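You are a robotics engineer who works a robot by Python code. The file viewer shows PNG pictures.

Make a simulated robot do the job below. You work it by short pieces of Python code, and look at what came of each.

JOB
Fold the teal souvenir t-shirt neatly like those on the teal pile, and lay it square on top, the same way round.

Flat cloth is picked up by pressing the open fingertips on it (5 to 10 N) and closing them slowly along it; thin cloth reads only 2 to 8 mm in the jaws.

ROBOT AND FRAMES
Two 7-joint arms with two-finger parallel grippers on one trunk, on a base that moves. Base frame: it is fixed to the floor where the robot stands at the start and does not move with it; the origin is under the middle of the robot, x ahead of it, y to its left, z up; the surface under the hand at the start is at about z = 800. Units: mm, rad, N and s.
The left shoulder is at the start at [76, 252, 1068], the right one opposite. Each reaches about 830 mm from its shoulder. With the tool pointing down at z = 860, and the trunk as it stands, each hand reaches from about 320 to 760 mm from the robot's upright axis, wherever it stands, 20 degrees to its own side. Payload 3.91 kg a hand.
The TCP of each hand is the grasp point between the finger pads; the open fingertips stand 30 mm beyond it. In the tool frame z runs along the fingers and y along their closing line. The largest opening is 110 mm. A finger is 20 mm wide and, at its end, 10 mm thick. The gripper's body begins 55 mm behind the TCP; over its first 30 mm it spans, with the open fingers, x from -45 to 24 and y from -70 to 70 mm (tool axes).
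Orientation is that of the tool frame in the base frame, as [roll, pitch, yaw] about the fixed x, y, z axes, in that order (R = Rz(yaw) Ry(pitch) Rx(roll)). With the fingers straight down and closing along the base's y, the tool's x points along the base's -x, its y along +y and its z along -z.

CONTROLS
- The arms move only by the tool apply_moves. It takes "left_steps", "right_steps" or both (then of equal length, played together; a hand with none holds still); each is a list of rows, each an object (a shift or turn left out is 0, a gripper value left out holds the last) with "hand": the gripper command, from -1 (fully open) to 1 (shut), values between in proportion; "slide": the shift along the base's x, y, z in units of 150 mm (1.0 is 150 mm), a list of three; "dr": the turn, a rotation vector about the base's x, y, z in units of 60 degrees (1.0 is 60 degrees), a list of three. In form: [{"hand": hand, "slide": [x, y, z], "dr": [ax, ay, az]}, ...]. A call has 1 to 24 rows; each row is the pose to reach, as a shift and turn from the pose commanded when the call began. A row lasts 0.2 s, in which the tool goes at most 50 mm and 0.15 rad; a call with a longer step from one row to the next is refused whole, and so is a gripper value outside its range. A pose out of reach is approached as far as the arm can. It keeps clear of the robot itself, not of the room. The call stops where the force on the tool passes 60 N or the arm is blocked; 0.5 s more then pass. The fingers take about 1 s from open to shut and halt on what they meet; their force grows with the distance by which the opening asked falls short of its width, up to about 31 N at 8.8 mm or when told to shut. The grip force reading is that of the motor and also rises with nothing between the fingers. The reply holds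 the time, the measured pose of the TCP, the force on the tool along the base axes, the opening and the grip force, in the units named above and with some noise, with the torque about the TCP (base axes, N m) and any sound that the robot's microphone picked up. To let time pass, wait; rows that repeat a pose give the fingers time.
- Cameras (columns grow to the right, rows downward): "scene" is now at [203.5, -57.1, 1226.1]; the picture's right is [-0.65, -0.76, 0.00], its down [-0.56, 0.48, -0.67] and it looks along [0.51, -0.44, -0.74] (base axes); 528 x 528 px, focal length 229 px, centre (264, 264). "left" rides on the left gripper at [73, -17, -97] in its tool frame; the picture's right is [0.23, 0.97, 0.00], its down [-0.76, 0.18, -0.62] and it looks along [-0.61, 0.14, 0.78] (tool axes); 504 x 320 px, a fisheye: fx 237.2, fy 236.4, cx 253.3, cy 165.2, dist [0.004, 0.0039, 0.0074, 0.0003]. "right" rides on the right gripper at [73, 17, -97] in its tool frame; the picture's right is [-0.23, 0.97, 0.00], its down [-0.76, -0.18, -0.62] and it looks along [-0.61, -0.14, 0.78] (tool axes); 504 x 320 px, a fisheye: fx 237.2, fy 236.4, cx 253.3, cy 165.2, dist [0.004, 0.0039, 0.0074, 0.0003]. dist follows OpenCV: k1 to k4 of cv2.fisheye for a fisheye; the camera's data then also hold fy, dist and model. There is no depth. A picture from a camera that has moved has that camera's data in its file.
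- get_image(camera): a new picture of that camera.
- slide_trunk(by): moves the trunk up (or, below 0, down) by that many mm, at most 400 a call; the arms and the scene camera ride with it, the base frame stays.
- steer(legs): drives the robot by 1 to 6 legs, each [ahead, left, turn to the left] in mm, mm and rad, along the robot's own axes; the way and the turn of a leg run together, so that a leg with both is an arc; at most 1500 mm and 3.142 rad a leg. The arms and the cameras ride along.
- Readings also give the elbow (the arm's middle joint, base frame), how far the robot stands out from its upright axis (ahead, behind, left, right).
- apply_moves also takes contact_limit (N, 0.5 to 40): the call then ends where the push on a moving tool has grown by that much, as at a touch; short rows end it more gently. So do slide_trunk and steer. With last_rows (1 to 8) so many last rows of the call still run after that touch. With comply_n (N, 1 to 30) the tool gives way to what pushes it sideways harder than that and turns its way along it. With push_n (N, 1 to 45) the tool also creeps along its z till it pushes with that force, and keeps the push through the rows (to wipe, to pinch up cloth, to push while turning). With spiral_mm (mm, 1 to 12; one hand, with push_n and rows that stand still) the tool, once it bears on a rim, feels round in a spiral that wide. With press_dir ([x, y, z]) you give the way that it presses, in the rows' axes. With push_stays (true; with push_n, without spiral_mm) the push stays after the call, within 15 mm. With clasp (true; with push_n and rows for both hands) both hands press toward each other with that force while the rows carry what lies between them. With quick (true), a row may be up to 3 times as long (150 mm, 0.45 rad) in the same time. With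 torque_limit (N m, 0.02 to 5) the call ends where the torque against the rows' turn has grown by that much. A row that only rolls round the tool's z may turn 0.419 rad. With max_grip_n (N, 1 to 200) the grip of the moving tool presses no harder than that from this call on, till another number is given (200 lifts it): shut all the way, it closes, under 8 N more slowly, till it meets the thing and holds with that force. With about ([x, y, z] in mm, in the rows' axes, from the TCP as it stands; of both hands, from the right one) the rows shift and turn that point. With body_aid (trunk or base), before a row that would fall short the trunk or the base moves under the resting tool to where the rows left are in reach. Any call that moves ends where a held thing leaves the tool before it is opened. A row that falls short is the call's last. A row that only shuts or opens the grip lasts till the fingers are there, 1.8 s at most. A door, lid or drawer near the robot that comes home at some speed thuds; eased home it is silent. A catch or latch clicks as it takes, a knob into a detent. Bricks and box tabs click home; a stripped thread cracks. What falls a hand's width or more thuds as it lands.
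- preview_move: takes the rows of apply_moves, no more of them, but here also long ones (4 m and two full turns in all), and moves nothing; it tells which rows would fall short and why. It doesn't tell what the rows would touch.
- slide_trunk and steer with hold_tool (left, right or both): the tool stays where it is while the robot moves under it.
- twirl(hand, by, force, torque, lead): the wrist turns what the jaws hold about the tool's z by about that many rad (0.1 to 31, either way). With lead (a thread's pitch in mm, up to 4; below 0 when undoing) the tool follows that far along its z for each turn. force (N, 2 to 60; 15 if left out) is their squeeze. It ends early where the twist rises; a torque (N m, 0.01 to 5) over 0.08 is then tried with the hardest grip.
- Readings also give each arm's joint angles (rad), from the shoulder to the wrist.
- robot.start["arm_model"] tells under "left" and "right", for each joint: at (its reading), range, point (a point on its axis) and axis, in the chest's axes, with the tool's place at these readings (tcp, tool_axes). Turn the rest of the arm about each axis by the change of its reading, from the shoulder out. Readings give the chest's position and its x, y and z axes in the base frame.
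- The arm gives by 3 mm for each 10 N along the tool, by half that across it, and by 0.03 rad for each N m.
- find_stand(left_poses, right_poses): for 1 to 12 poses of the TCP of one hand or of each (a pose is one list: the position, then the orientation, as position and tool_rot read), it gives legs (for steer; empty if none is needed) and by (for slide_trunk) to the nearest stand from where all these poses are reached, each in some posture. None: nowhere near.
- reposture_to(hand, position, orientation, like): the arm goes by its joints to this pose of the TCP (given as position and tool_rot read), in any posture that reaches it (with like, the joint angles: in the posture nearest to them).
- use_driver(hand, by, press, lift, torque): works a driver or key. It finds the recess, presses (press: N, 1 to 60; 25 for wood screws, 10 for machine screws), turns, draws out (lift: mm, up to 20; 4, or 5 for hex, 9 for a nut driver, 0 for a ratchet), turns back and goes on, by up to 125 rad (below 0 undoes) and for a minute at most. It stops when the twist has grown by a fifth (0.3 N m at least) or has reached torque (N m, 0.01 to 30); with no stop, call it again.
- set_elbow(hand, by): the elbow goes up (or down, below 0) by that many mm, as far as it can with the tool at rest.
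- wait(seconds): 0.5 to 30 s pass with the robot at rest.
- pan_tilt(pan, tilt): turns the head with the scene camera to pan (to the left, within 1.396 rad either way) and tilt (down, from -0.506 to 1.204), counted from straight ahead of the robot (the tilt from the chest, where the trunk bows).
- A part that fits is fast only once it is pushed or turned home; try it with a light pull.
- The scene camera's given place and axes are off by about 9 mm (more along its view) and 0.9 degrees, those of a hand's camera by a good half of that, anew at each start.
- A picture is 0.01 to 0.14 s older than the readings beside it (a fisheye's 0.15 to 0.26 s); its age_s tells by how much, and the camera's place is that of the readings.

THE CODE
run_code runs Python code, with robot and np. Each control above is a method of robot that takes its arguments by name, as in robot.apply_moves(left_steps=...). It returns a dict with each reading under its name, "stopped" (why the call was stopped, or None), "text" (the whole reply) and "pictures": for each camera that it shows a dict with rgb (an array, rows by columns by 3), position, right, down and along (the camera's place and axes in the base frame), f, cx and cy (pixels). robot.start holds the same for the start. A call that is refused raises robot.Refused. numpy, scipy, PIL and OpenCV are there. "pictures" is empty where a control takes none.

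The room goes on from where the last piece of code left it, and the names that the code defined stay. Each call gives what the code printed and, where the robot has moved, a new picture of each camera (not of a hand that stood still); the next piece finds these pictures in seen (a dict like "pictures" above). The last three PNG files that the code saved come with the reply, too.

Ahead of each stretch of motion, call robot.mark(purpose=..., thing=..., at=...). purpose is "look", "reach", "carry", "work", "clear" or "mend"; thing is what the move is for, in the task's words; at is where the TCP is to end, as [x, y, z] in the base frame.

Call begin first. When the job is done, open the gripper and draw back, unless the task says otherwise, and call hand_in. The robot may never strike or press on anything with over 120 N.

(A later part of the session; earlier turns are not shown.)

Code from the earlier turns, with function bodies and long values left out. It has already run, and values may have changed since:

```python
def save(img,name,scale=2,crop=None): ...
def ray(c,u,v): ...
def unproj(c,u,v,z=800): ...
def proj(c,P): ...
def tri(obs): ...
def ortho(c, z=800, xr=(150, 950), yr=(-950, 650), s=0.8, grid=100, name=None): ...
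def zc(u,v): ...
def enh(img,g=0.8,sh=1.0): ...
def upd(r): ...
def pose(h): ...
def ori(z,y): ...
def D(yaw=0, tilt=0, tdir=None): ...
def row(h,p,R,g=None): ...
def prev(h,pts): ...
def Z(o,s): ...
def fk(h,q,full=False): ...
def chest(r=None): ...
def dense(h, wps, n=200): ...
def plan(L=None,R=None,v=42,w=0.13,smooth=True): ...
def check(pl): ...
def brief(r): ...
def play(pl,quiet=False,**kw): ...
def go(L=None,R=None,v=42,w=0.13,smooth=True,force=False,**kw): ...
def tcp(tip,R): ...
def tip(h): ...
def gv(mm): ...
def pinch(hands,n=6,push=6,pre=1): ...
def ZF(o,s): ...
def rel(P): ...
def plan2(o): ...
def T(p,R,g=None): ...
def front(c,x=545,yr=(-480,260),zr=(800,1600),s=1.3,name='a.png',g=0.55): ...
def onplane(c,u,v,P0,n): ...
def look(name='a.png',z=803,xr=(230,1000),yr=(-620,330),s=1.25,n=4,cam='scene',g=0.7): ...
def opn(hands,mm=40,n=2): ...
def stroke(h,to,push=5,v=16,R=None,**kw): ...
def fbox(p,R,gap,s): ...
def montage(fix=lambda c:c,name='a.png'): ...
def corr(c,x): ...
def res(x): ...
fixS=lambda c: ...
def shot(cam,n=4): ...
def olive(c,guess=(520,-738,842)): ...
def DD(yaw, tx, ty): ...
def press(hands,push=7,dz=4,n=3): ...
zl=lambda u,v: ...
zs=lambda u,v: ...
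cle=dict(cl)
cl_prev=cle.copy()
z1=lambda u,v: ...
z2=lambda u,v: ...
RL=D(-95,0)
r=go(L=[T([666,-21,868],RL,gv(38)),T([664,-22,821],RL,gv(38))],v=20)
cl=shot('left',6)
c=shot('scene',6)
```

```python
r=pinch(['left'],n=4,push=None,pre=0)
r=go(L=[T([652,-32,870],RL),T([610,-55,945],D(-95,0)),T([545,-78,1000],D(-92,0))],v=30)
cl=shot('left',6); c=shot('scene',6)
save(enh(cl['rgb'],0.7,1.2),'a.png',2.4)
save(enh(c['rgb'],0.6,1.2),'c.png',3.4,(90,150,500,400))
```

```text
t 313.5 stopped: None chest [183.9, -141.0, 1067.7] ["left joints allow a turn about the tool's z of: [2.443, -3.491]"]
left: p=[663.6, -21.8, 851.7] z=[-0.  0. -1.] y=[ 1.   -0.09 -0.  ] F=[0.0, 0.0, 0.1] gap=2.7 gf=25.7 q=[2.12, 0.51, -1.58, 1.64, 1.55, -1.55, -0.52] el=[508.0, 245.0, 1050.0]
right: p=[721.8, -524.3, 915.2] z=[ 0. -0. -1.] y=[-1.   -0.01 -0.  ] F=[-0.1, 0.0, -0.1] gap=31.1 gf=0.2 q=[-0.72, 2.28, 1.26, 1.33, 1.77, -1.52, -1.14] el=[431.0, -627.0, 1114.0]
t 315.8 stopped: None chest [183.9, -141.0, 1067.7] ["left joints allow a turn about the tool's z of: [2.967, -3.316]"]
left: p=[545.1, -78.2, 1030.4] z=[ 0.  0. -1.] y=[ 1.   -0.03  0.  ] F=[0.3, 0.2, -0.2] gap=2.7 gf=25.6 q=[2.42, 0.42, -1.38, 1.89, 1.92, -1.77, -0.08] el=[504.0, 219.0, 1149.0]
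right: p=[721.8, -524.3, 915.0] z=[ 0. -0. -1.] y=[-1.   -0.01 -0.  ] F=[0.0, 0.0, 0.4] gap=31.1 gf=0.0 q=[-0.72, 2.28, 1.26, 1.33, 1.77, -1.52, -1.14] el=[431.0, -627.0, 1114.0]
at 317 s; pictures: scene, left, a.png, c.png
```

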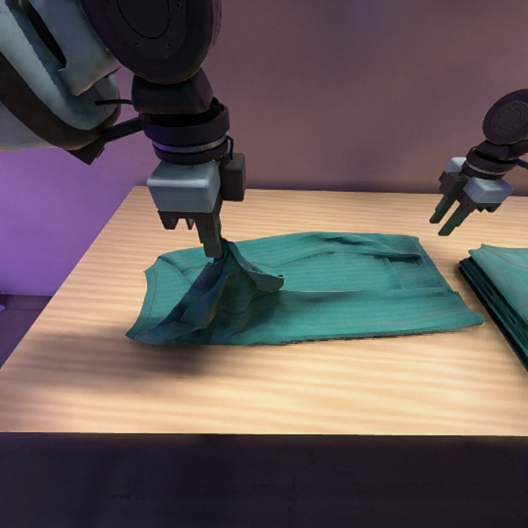

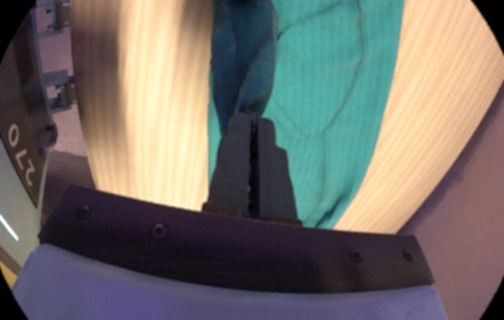

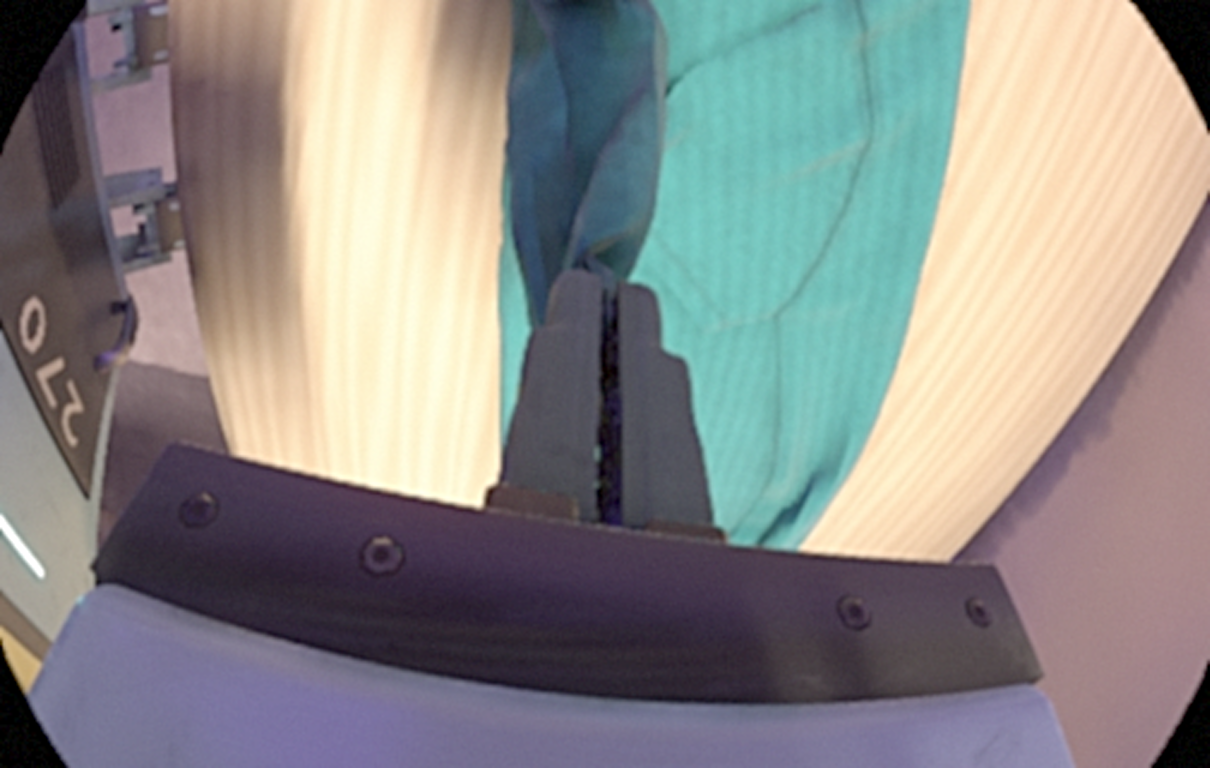

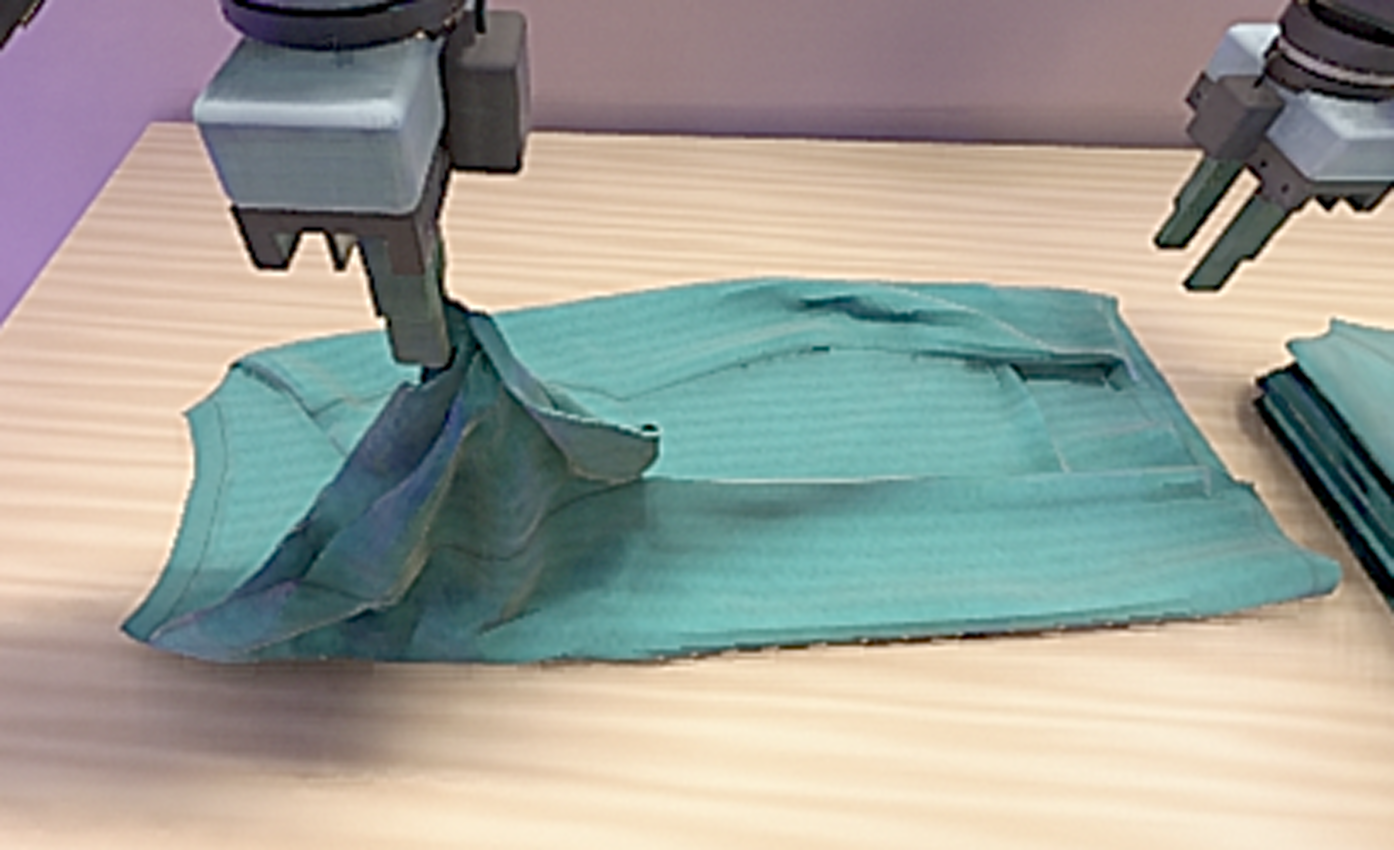

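```python
r=go(L=[T([510,-82,1030],D(-88,0)),T([470,-88,1022],D(-84,0))],v=22)
cl=shot('left',6); c=shot('scene',6)
save(enh(cl['rgb'],0.7,1.2),'a.png',2.4)
save(enh(c['rgb'],0.6,1.2),'c.png',3.4,(90,170,500,420))
```

```text
t 318.2 stopped: None chest [183.8, -141.1, 1067.3] ["left joints allow a turn about the tool's z of: [3.316, -2.094]"]
left: p=[468.7, -87.8, 1051.1] z=[ 0.  0. -1.] y=[0.99 0.1  0.  ] F=[0.0, 0.0, -0.3] gap=2.7 gf=25.8 q=[2.56, 0.41, -1.38, 2.06, 2.08, -1.69, 0.26] el=[489.0, 216.0, 1191.0]
right: p=[721.7, -524.3, 915.3] z=[ 0. -0. -1.] y=[-1.   -0.01 -0.  ] F=[0.2, -0.2, 0.2] gap=31.1 gf=0.1 q=[-0.72, 2.28, 1.26, 1.33, 1.77, -1.52, -1.14] el=[431.0, -627.0, 1113.0]
at 319 s; pictures: scene, left, a.png, c.png
```

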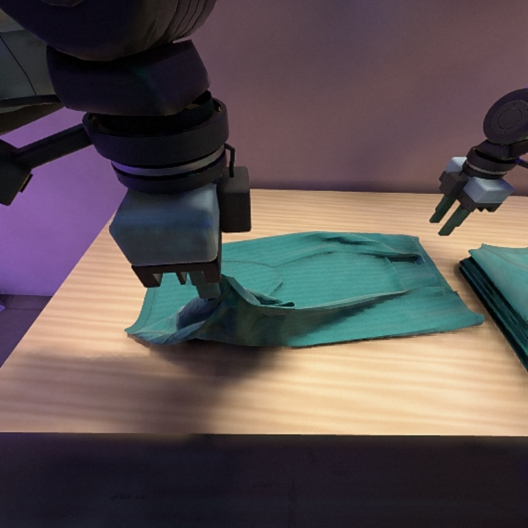

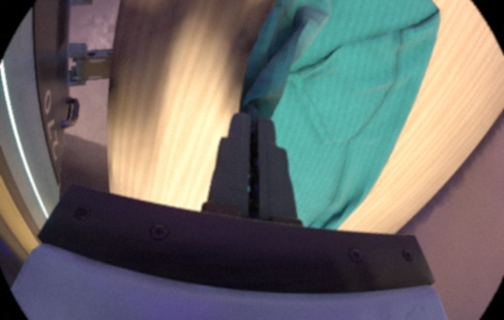

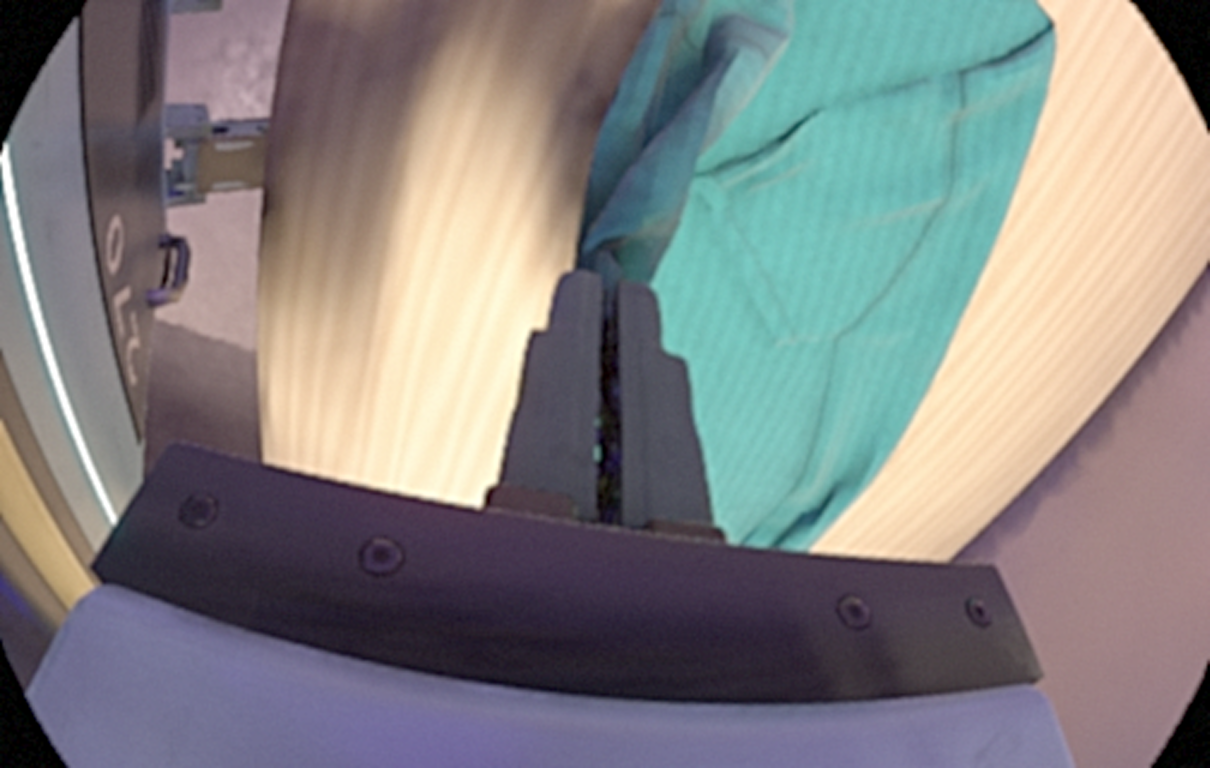

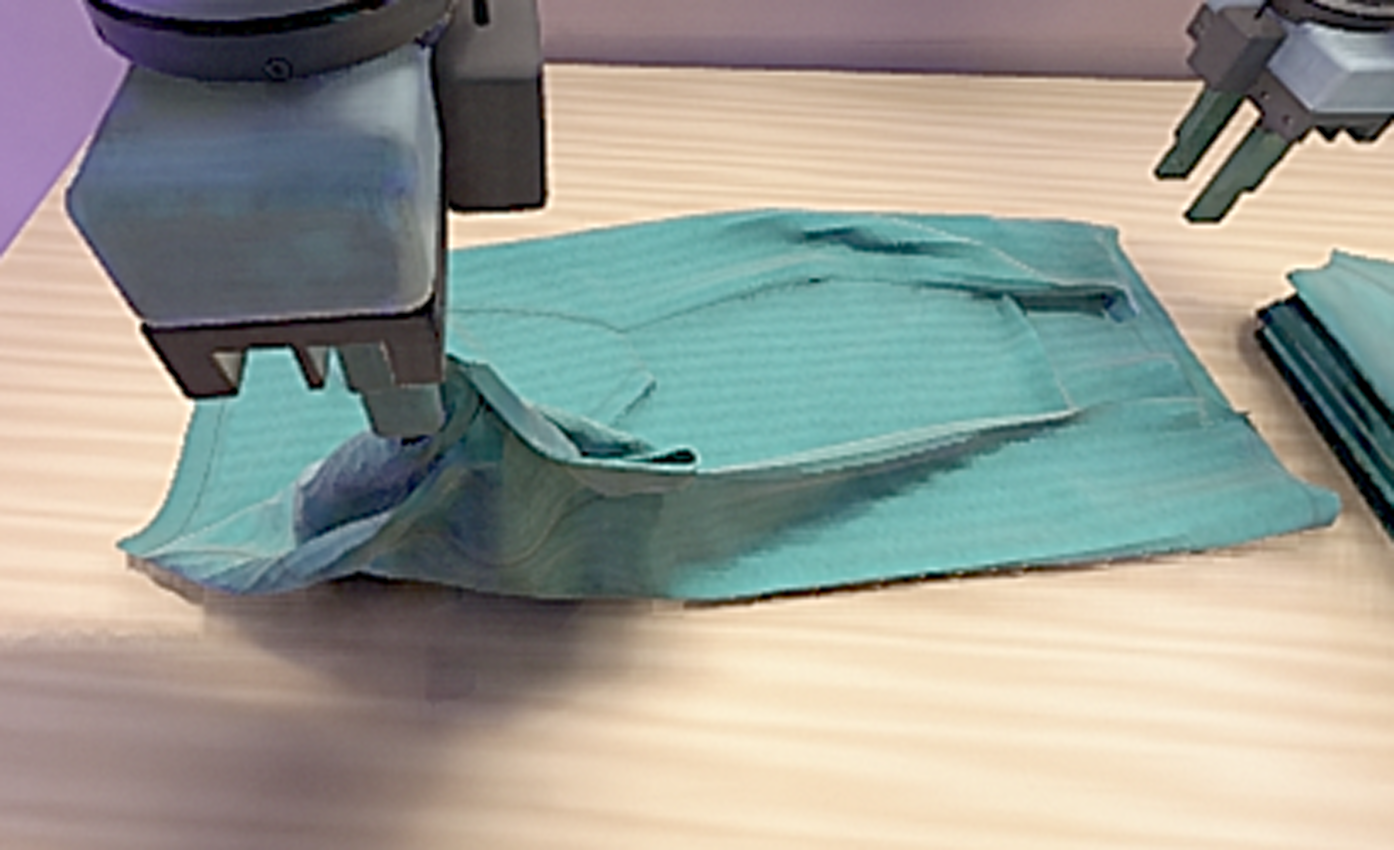

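```python
r=go(L=[T([480,-126,1022],D(-84,0))],v=14)
cl=shot('left',6); c=shot('scene',6)
save(enh(cl['rgb'],0.7,1.2),'a.png',2.4)
save(enh(c['rgb'],0.6,1.2),'c.png',3.4,(90,170,500,420))
```

```text
t 320.0 stopped: None chest [184.0, -140.8, 1067.3] ["left joints allow a turn about the tool's z of: [3.316, -2.094]"]
left: p=[481.3, -126.1, 1051.9] z=[-0. -0. -1.] y=[ 0.99  0.1  -0.  ] F=[-0.1, 0.1, -0.2] gap=2.7 gf=25.4 q=[2.57, 0.3, -1.41, 1.94, 2.06, -1.67, 0.24] el=[497.0, 179.0, 1197.0]
right: p=[721.9, -524.0, 915.1] z=[ 0. -0. -1.] y=[-1.   -0.01 -0.  ] F=[0.1, -0.1, 0.0] gap=31.1 gf=0.0 q=[-0.72, 2.28, 1.26, 1.33, 1.77, -1.52, -1.14] el=[431.0, -627.0, 1113.0]
at 320 s; pictures: scene, left, a.png, c.png
```

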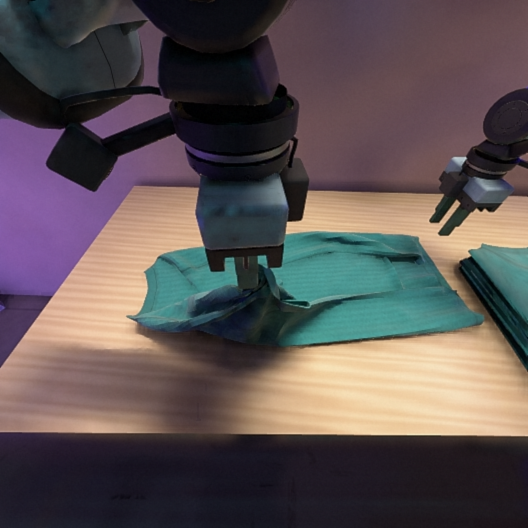

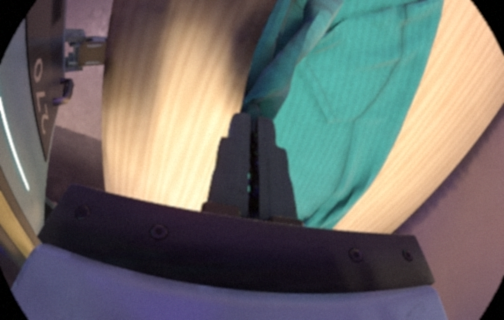

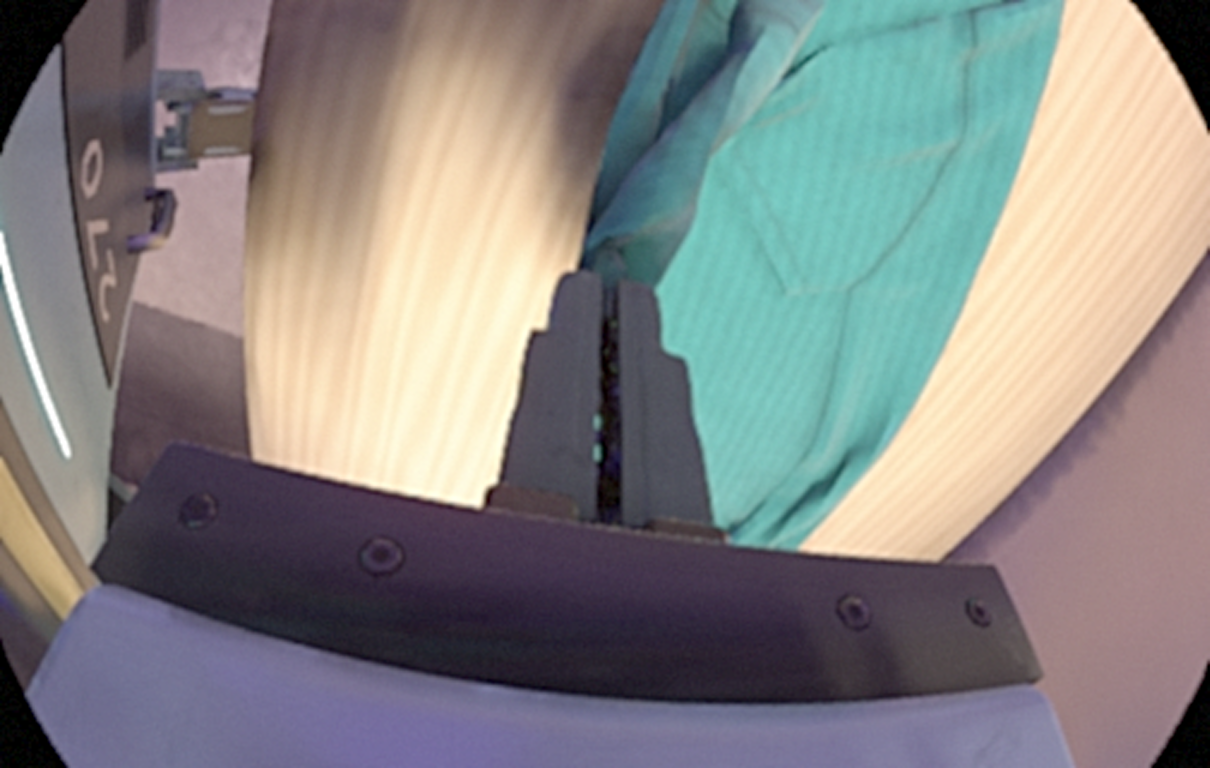

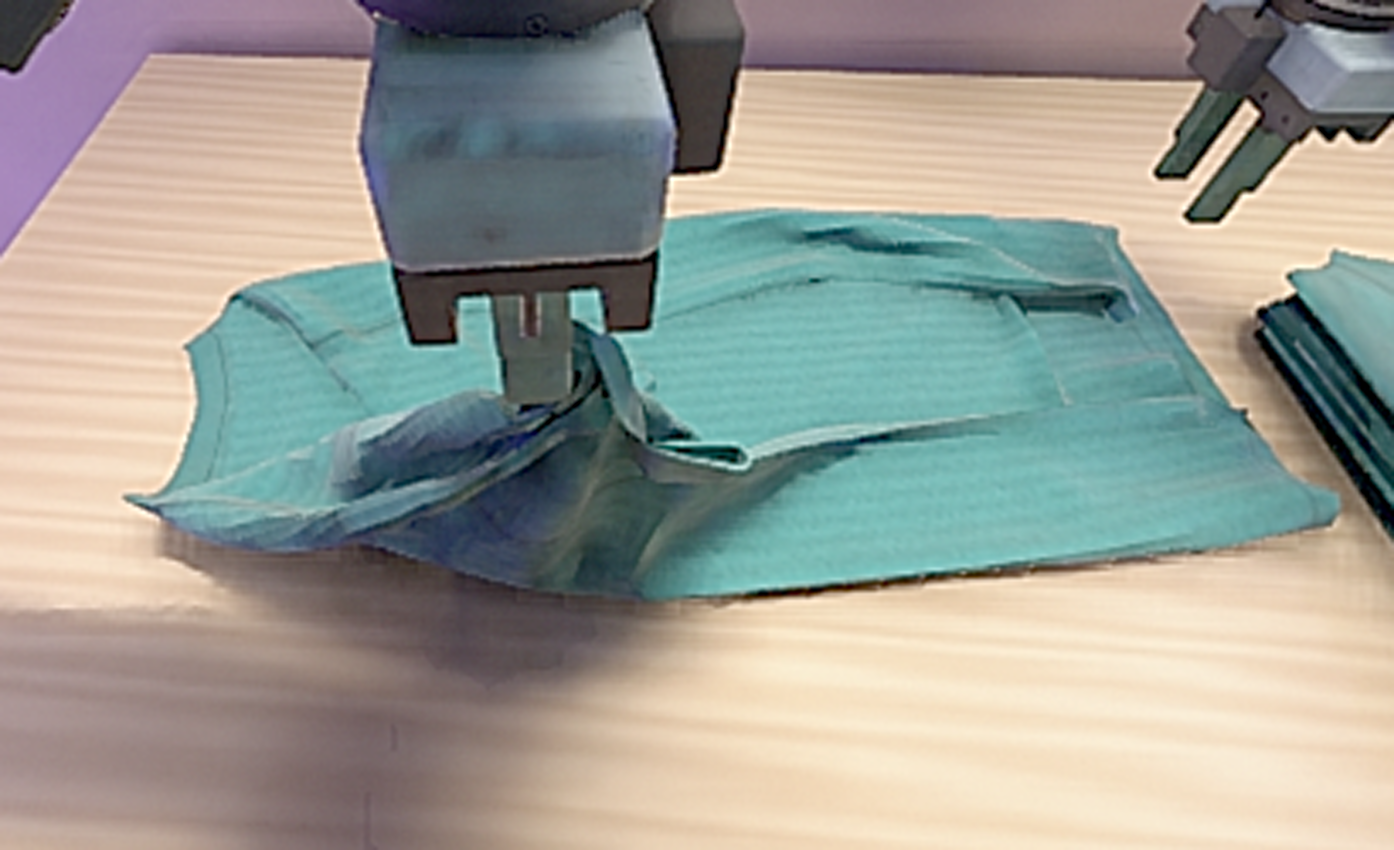

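```python
robot.mark(purpose='work',thing='fold the near side of the teal t-shirt',at=[672,-54,885])
r=go(L=[T([452,-100,1002],D(-84,0)),T([446,-86,985],D(-84,0)),T([505,-78,992],DD(-88,-5,0)),T([576,-68,968],DD(-96,-15,2)),T([632,-58,914],DD(-104,-26,6)),T([658,-54,860],DD(-108,-32,10))],v=30)
cl=shot('left',6); c=look('b.png',z=808,xr=(350,900),yr=(-650,250),s=1.3,n=6)
save(enh(cl['rgb'],0.7,1.2),'a.png',2.4)
save(enh(c['rgb'],0.6,1.2),'c.png',6,(110,215,320,370))
```

```text
t 323.5 stopped: None chest [183.7, -140.9, 1067.2] ["left joints allow a turn about the tool's z of: [1.92, -4.363]"]
left: p=[672.8, -59.4, 886.1] z=[-0.52  0.17 -0.84] y=[ 0.78 -0.3  -0.55] F=[0.3, 0.8, 0.3] gap=2.5 gf=25.6 q=[2.25, 0.06, -1.87, 0.87, 2.11, -1.94, -1.12] el=[535.0, 101.0, 1083.0]
right: p=[721.6, -524.0, 915.5] z=[ 0. -0. -1.] y=[-1.   -0.01 -0.  ] F=[0.0, -0.3, 0.2] gap=31.1 gf=0.1 q=[-0.72, 2.28, 1.26, 1.33, 1.77, -1.52, -1.14] el=[431.0, -627.0, 1113.0]
at 323 s; pictures: scene, left, b.png, a.png, c.png
```

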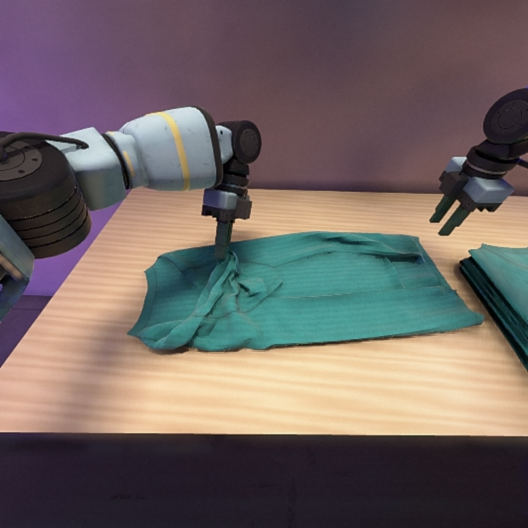

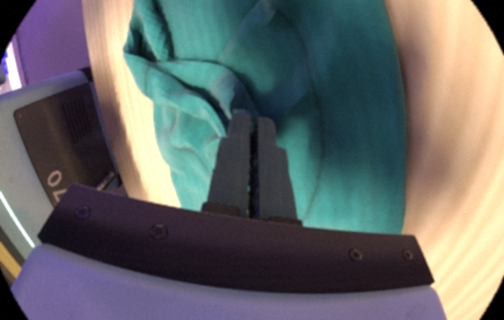

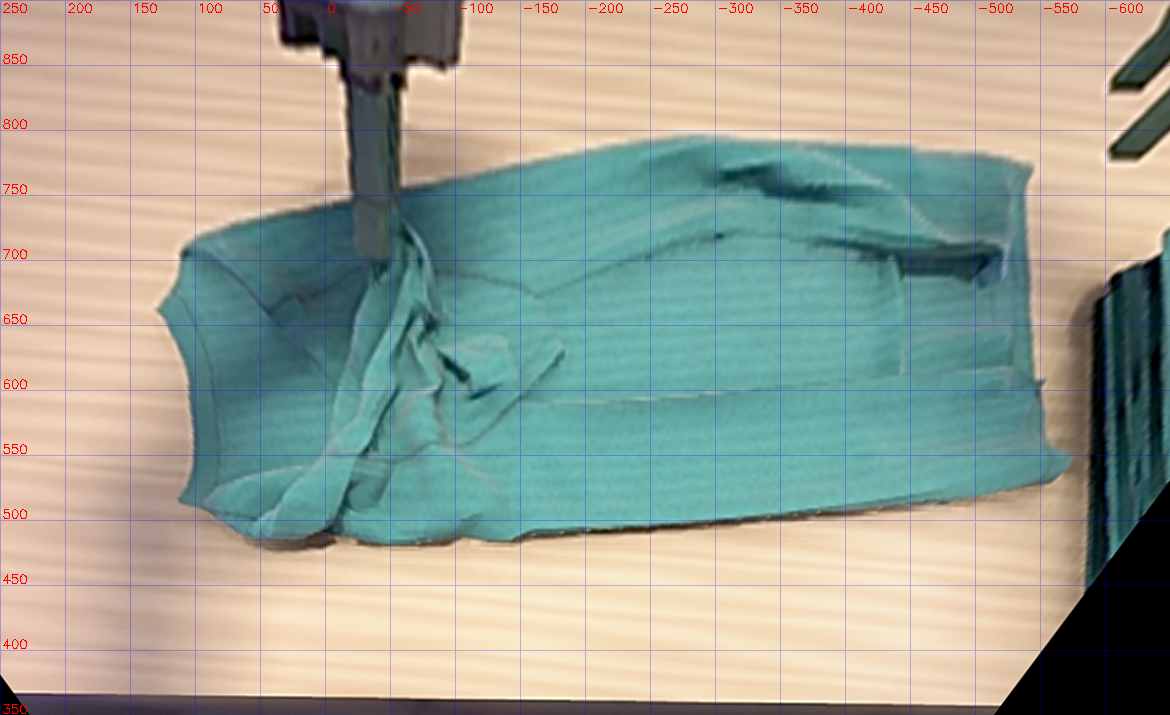

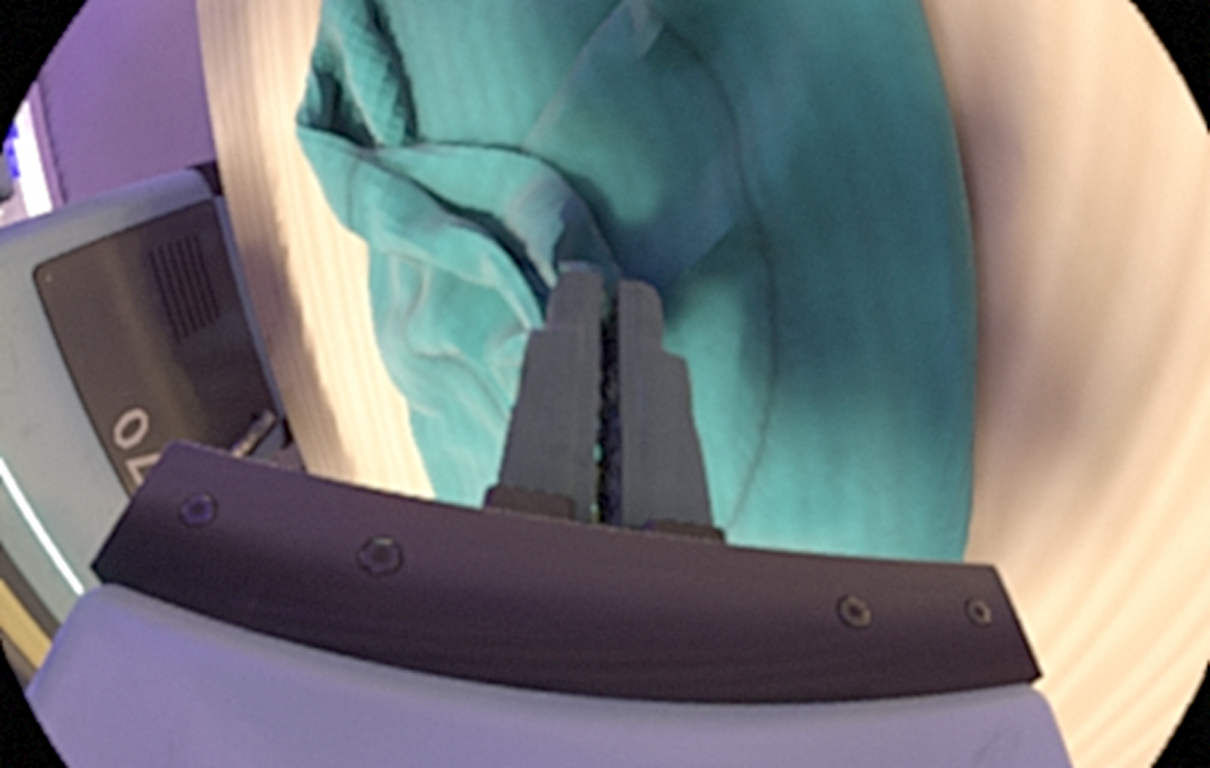

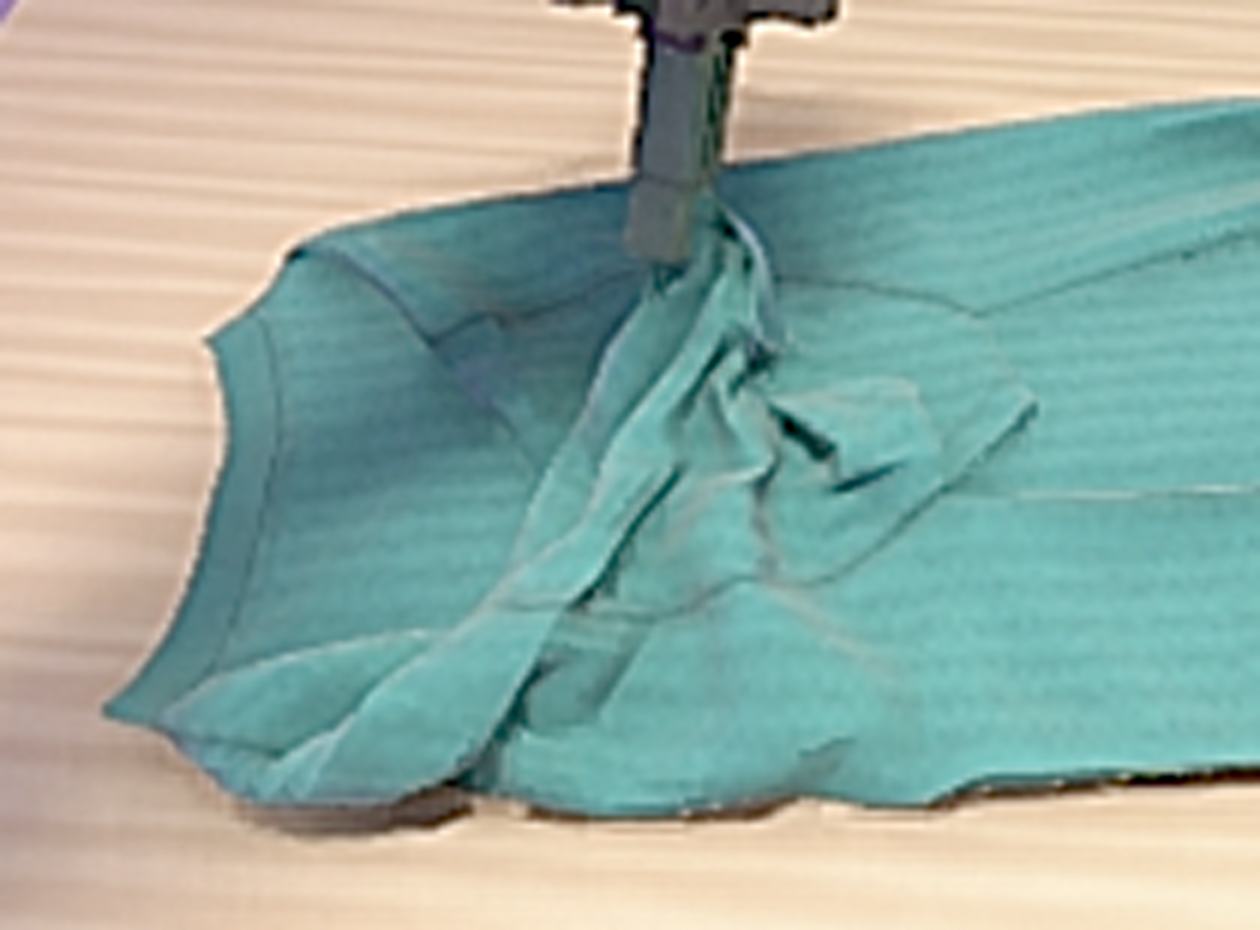

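```python
RL=DD(-108,-30,10)
r=go(L=[T([680,-46,838],RL),T([695,-40,824],RL)],v=12)
cl=shot('left',6); c=look('b.png',z=808,xr=(350,900),yr=(-650,250),s=1.3,n=6)
save(enh(cl['rgb'],0.7,1.2),'a.png',2.4)
save(enh(c['rgb'],0.6,1.2),'c.png',6,(110,215,320,370))
```

```text
t 324.9 stopped: None chest [184.1, -141.1, 1067.1] ["left joints allow a turn about the tool's z of: [1.571, -4.363]"]
left: p=[710.7, -45.2, 848.4] z=[-0.49  0.18 -0.85] y=[ 0.8  -0.31 -0.52] F=[-0.3, 0.4, 0.0] gap=2.5 gf=25.1 q=[2.15, -0.05, -1.9, 0.54, 1.99, -1.95, -1.35] el=[533.0, 63.0, 1050.0]
right: p=[721.8, -524.4, 915.1] z=[ 0. -0. -1.] y=[-1.   -0.01 -0.  ] F=[0.2, -0.2, -0.2] gap=31.1 gf=0.1 q=[-0.72, 2.28, 1.26, 1.33, 1.77, -1.52, -1.14] el=[431.0, -627.0, 1113.0]
at 325 s; pictures: scene, left, b.png, a.png, c.png
```

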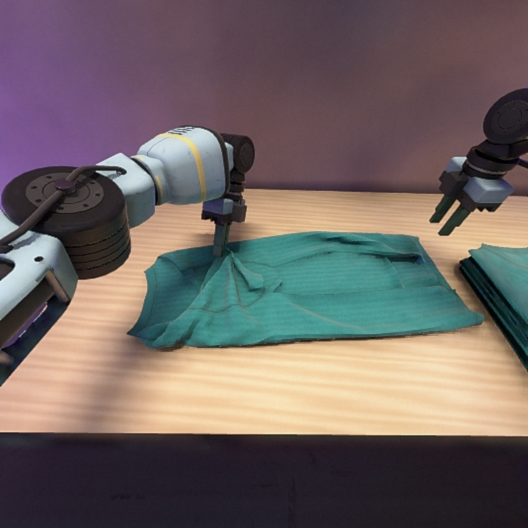

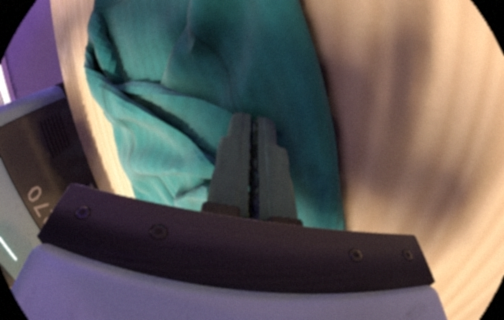

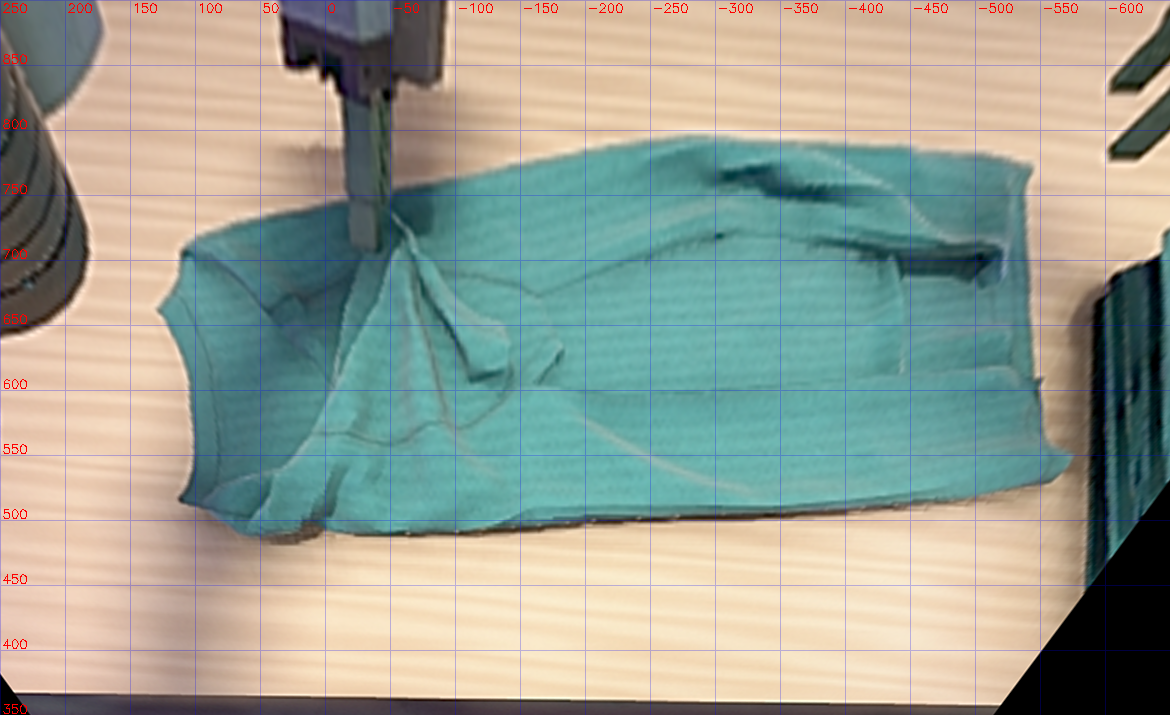

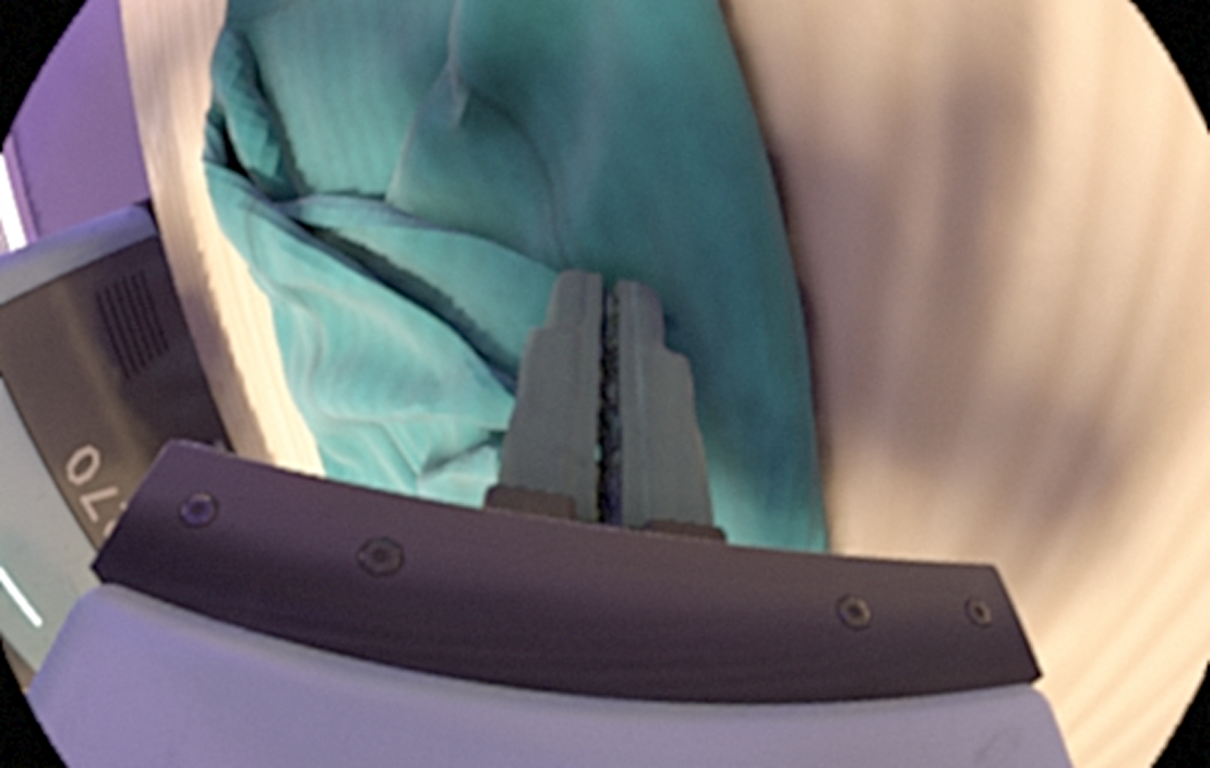

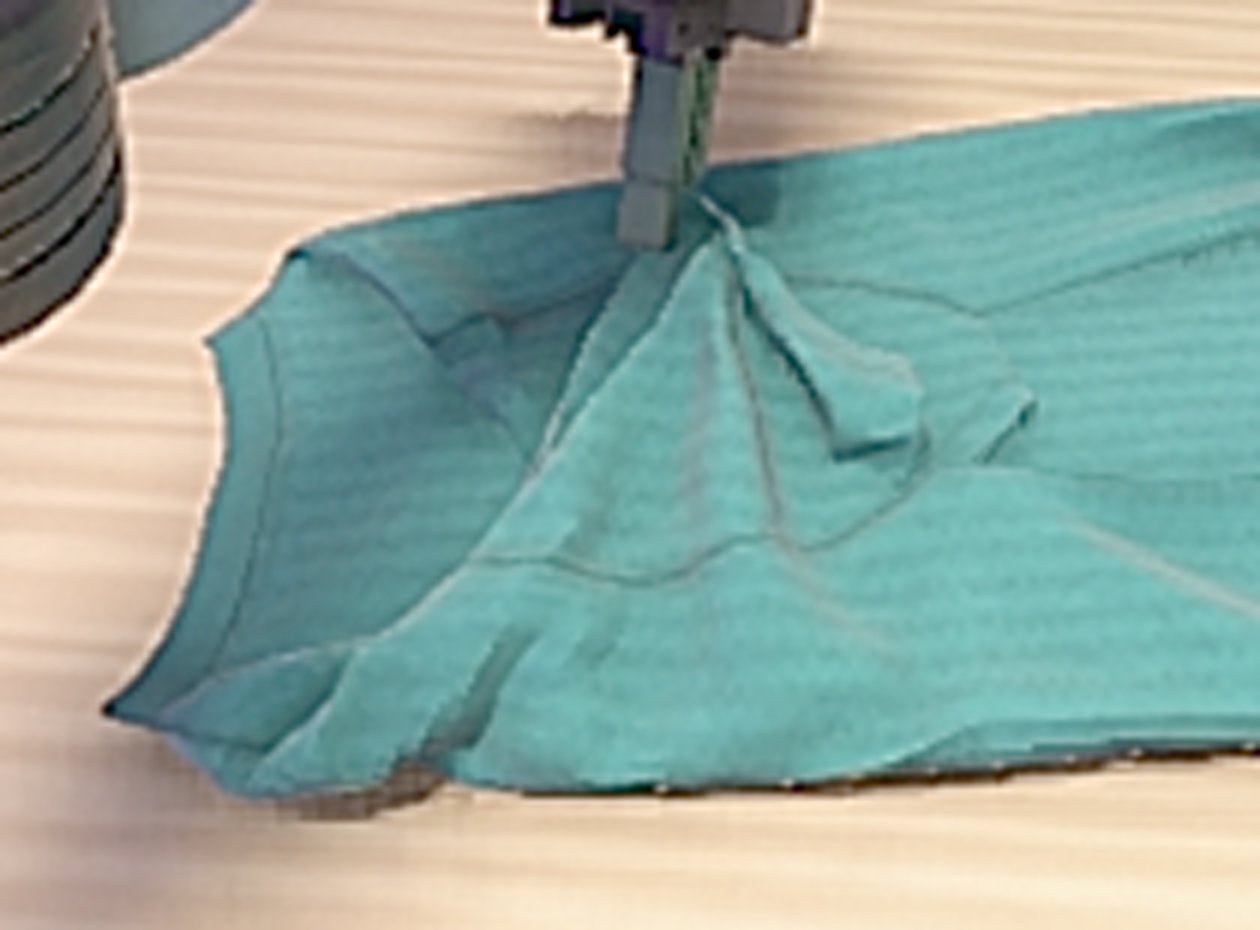

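```python
robot.mark(purpose='clear',thing='teal t-shirt',at=[600,20,935])
r=go(L=[T([696,-40,824],RL,gv(16)),T([712,-40,834],DD(-106,-22,8),gv(22)),T([708,-30,868],DD(-100,-12,4),gv(22)),T([650,0,900],D(-92,0),gv(22)),T([590,25,905],D(-90,0),gv(22))],v=24)
cl=shot('left',8); c=look('b.png',z=808,xr=(350,900),yr=(-650,250),s=1.3,n=6)
save(enh(cl['rgb'],0.7,1.2),'a.png',2.4)
save(enh(c['rgb'],0.6,1.2),'c.png',6,(110,215,320,370))
```

```text
t 327.7 stopped: None chest [183.9, -140.9, 1068.1] ["left joints allow a turn about the tool's z of: [2.618, -3.491]"]
left: p=[589.8, 24.7, 935.6] z=[-0. -0. -1.] y=[ 1. -0. -0.] F=[0.2, -0.1, -0.2] gap=21.6 gf=0.1 q=[2.58, 0.69, -1.9, 1.97, 1.87, -1.41, -0.37] el=[455.0, 300.0, 1166.0]
right: p=[721.7, -524.4, 915.1] z=[ 0. -0. -1.] y=[-1.   -0.01 -0.  ] F=[0.1, -0.7, -0.3] gap=31.1 gf=0.1 q=[-0.73, 2.28, 1.26, 1.33, 1.77, -1.52, -1.14] el=[431.0, -627.0, 1114.0]
at 328 s; pictures: scene, left, b.png, a.png, c.png
```

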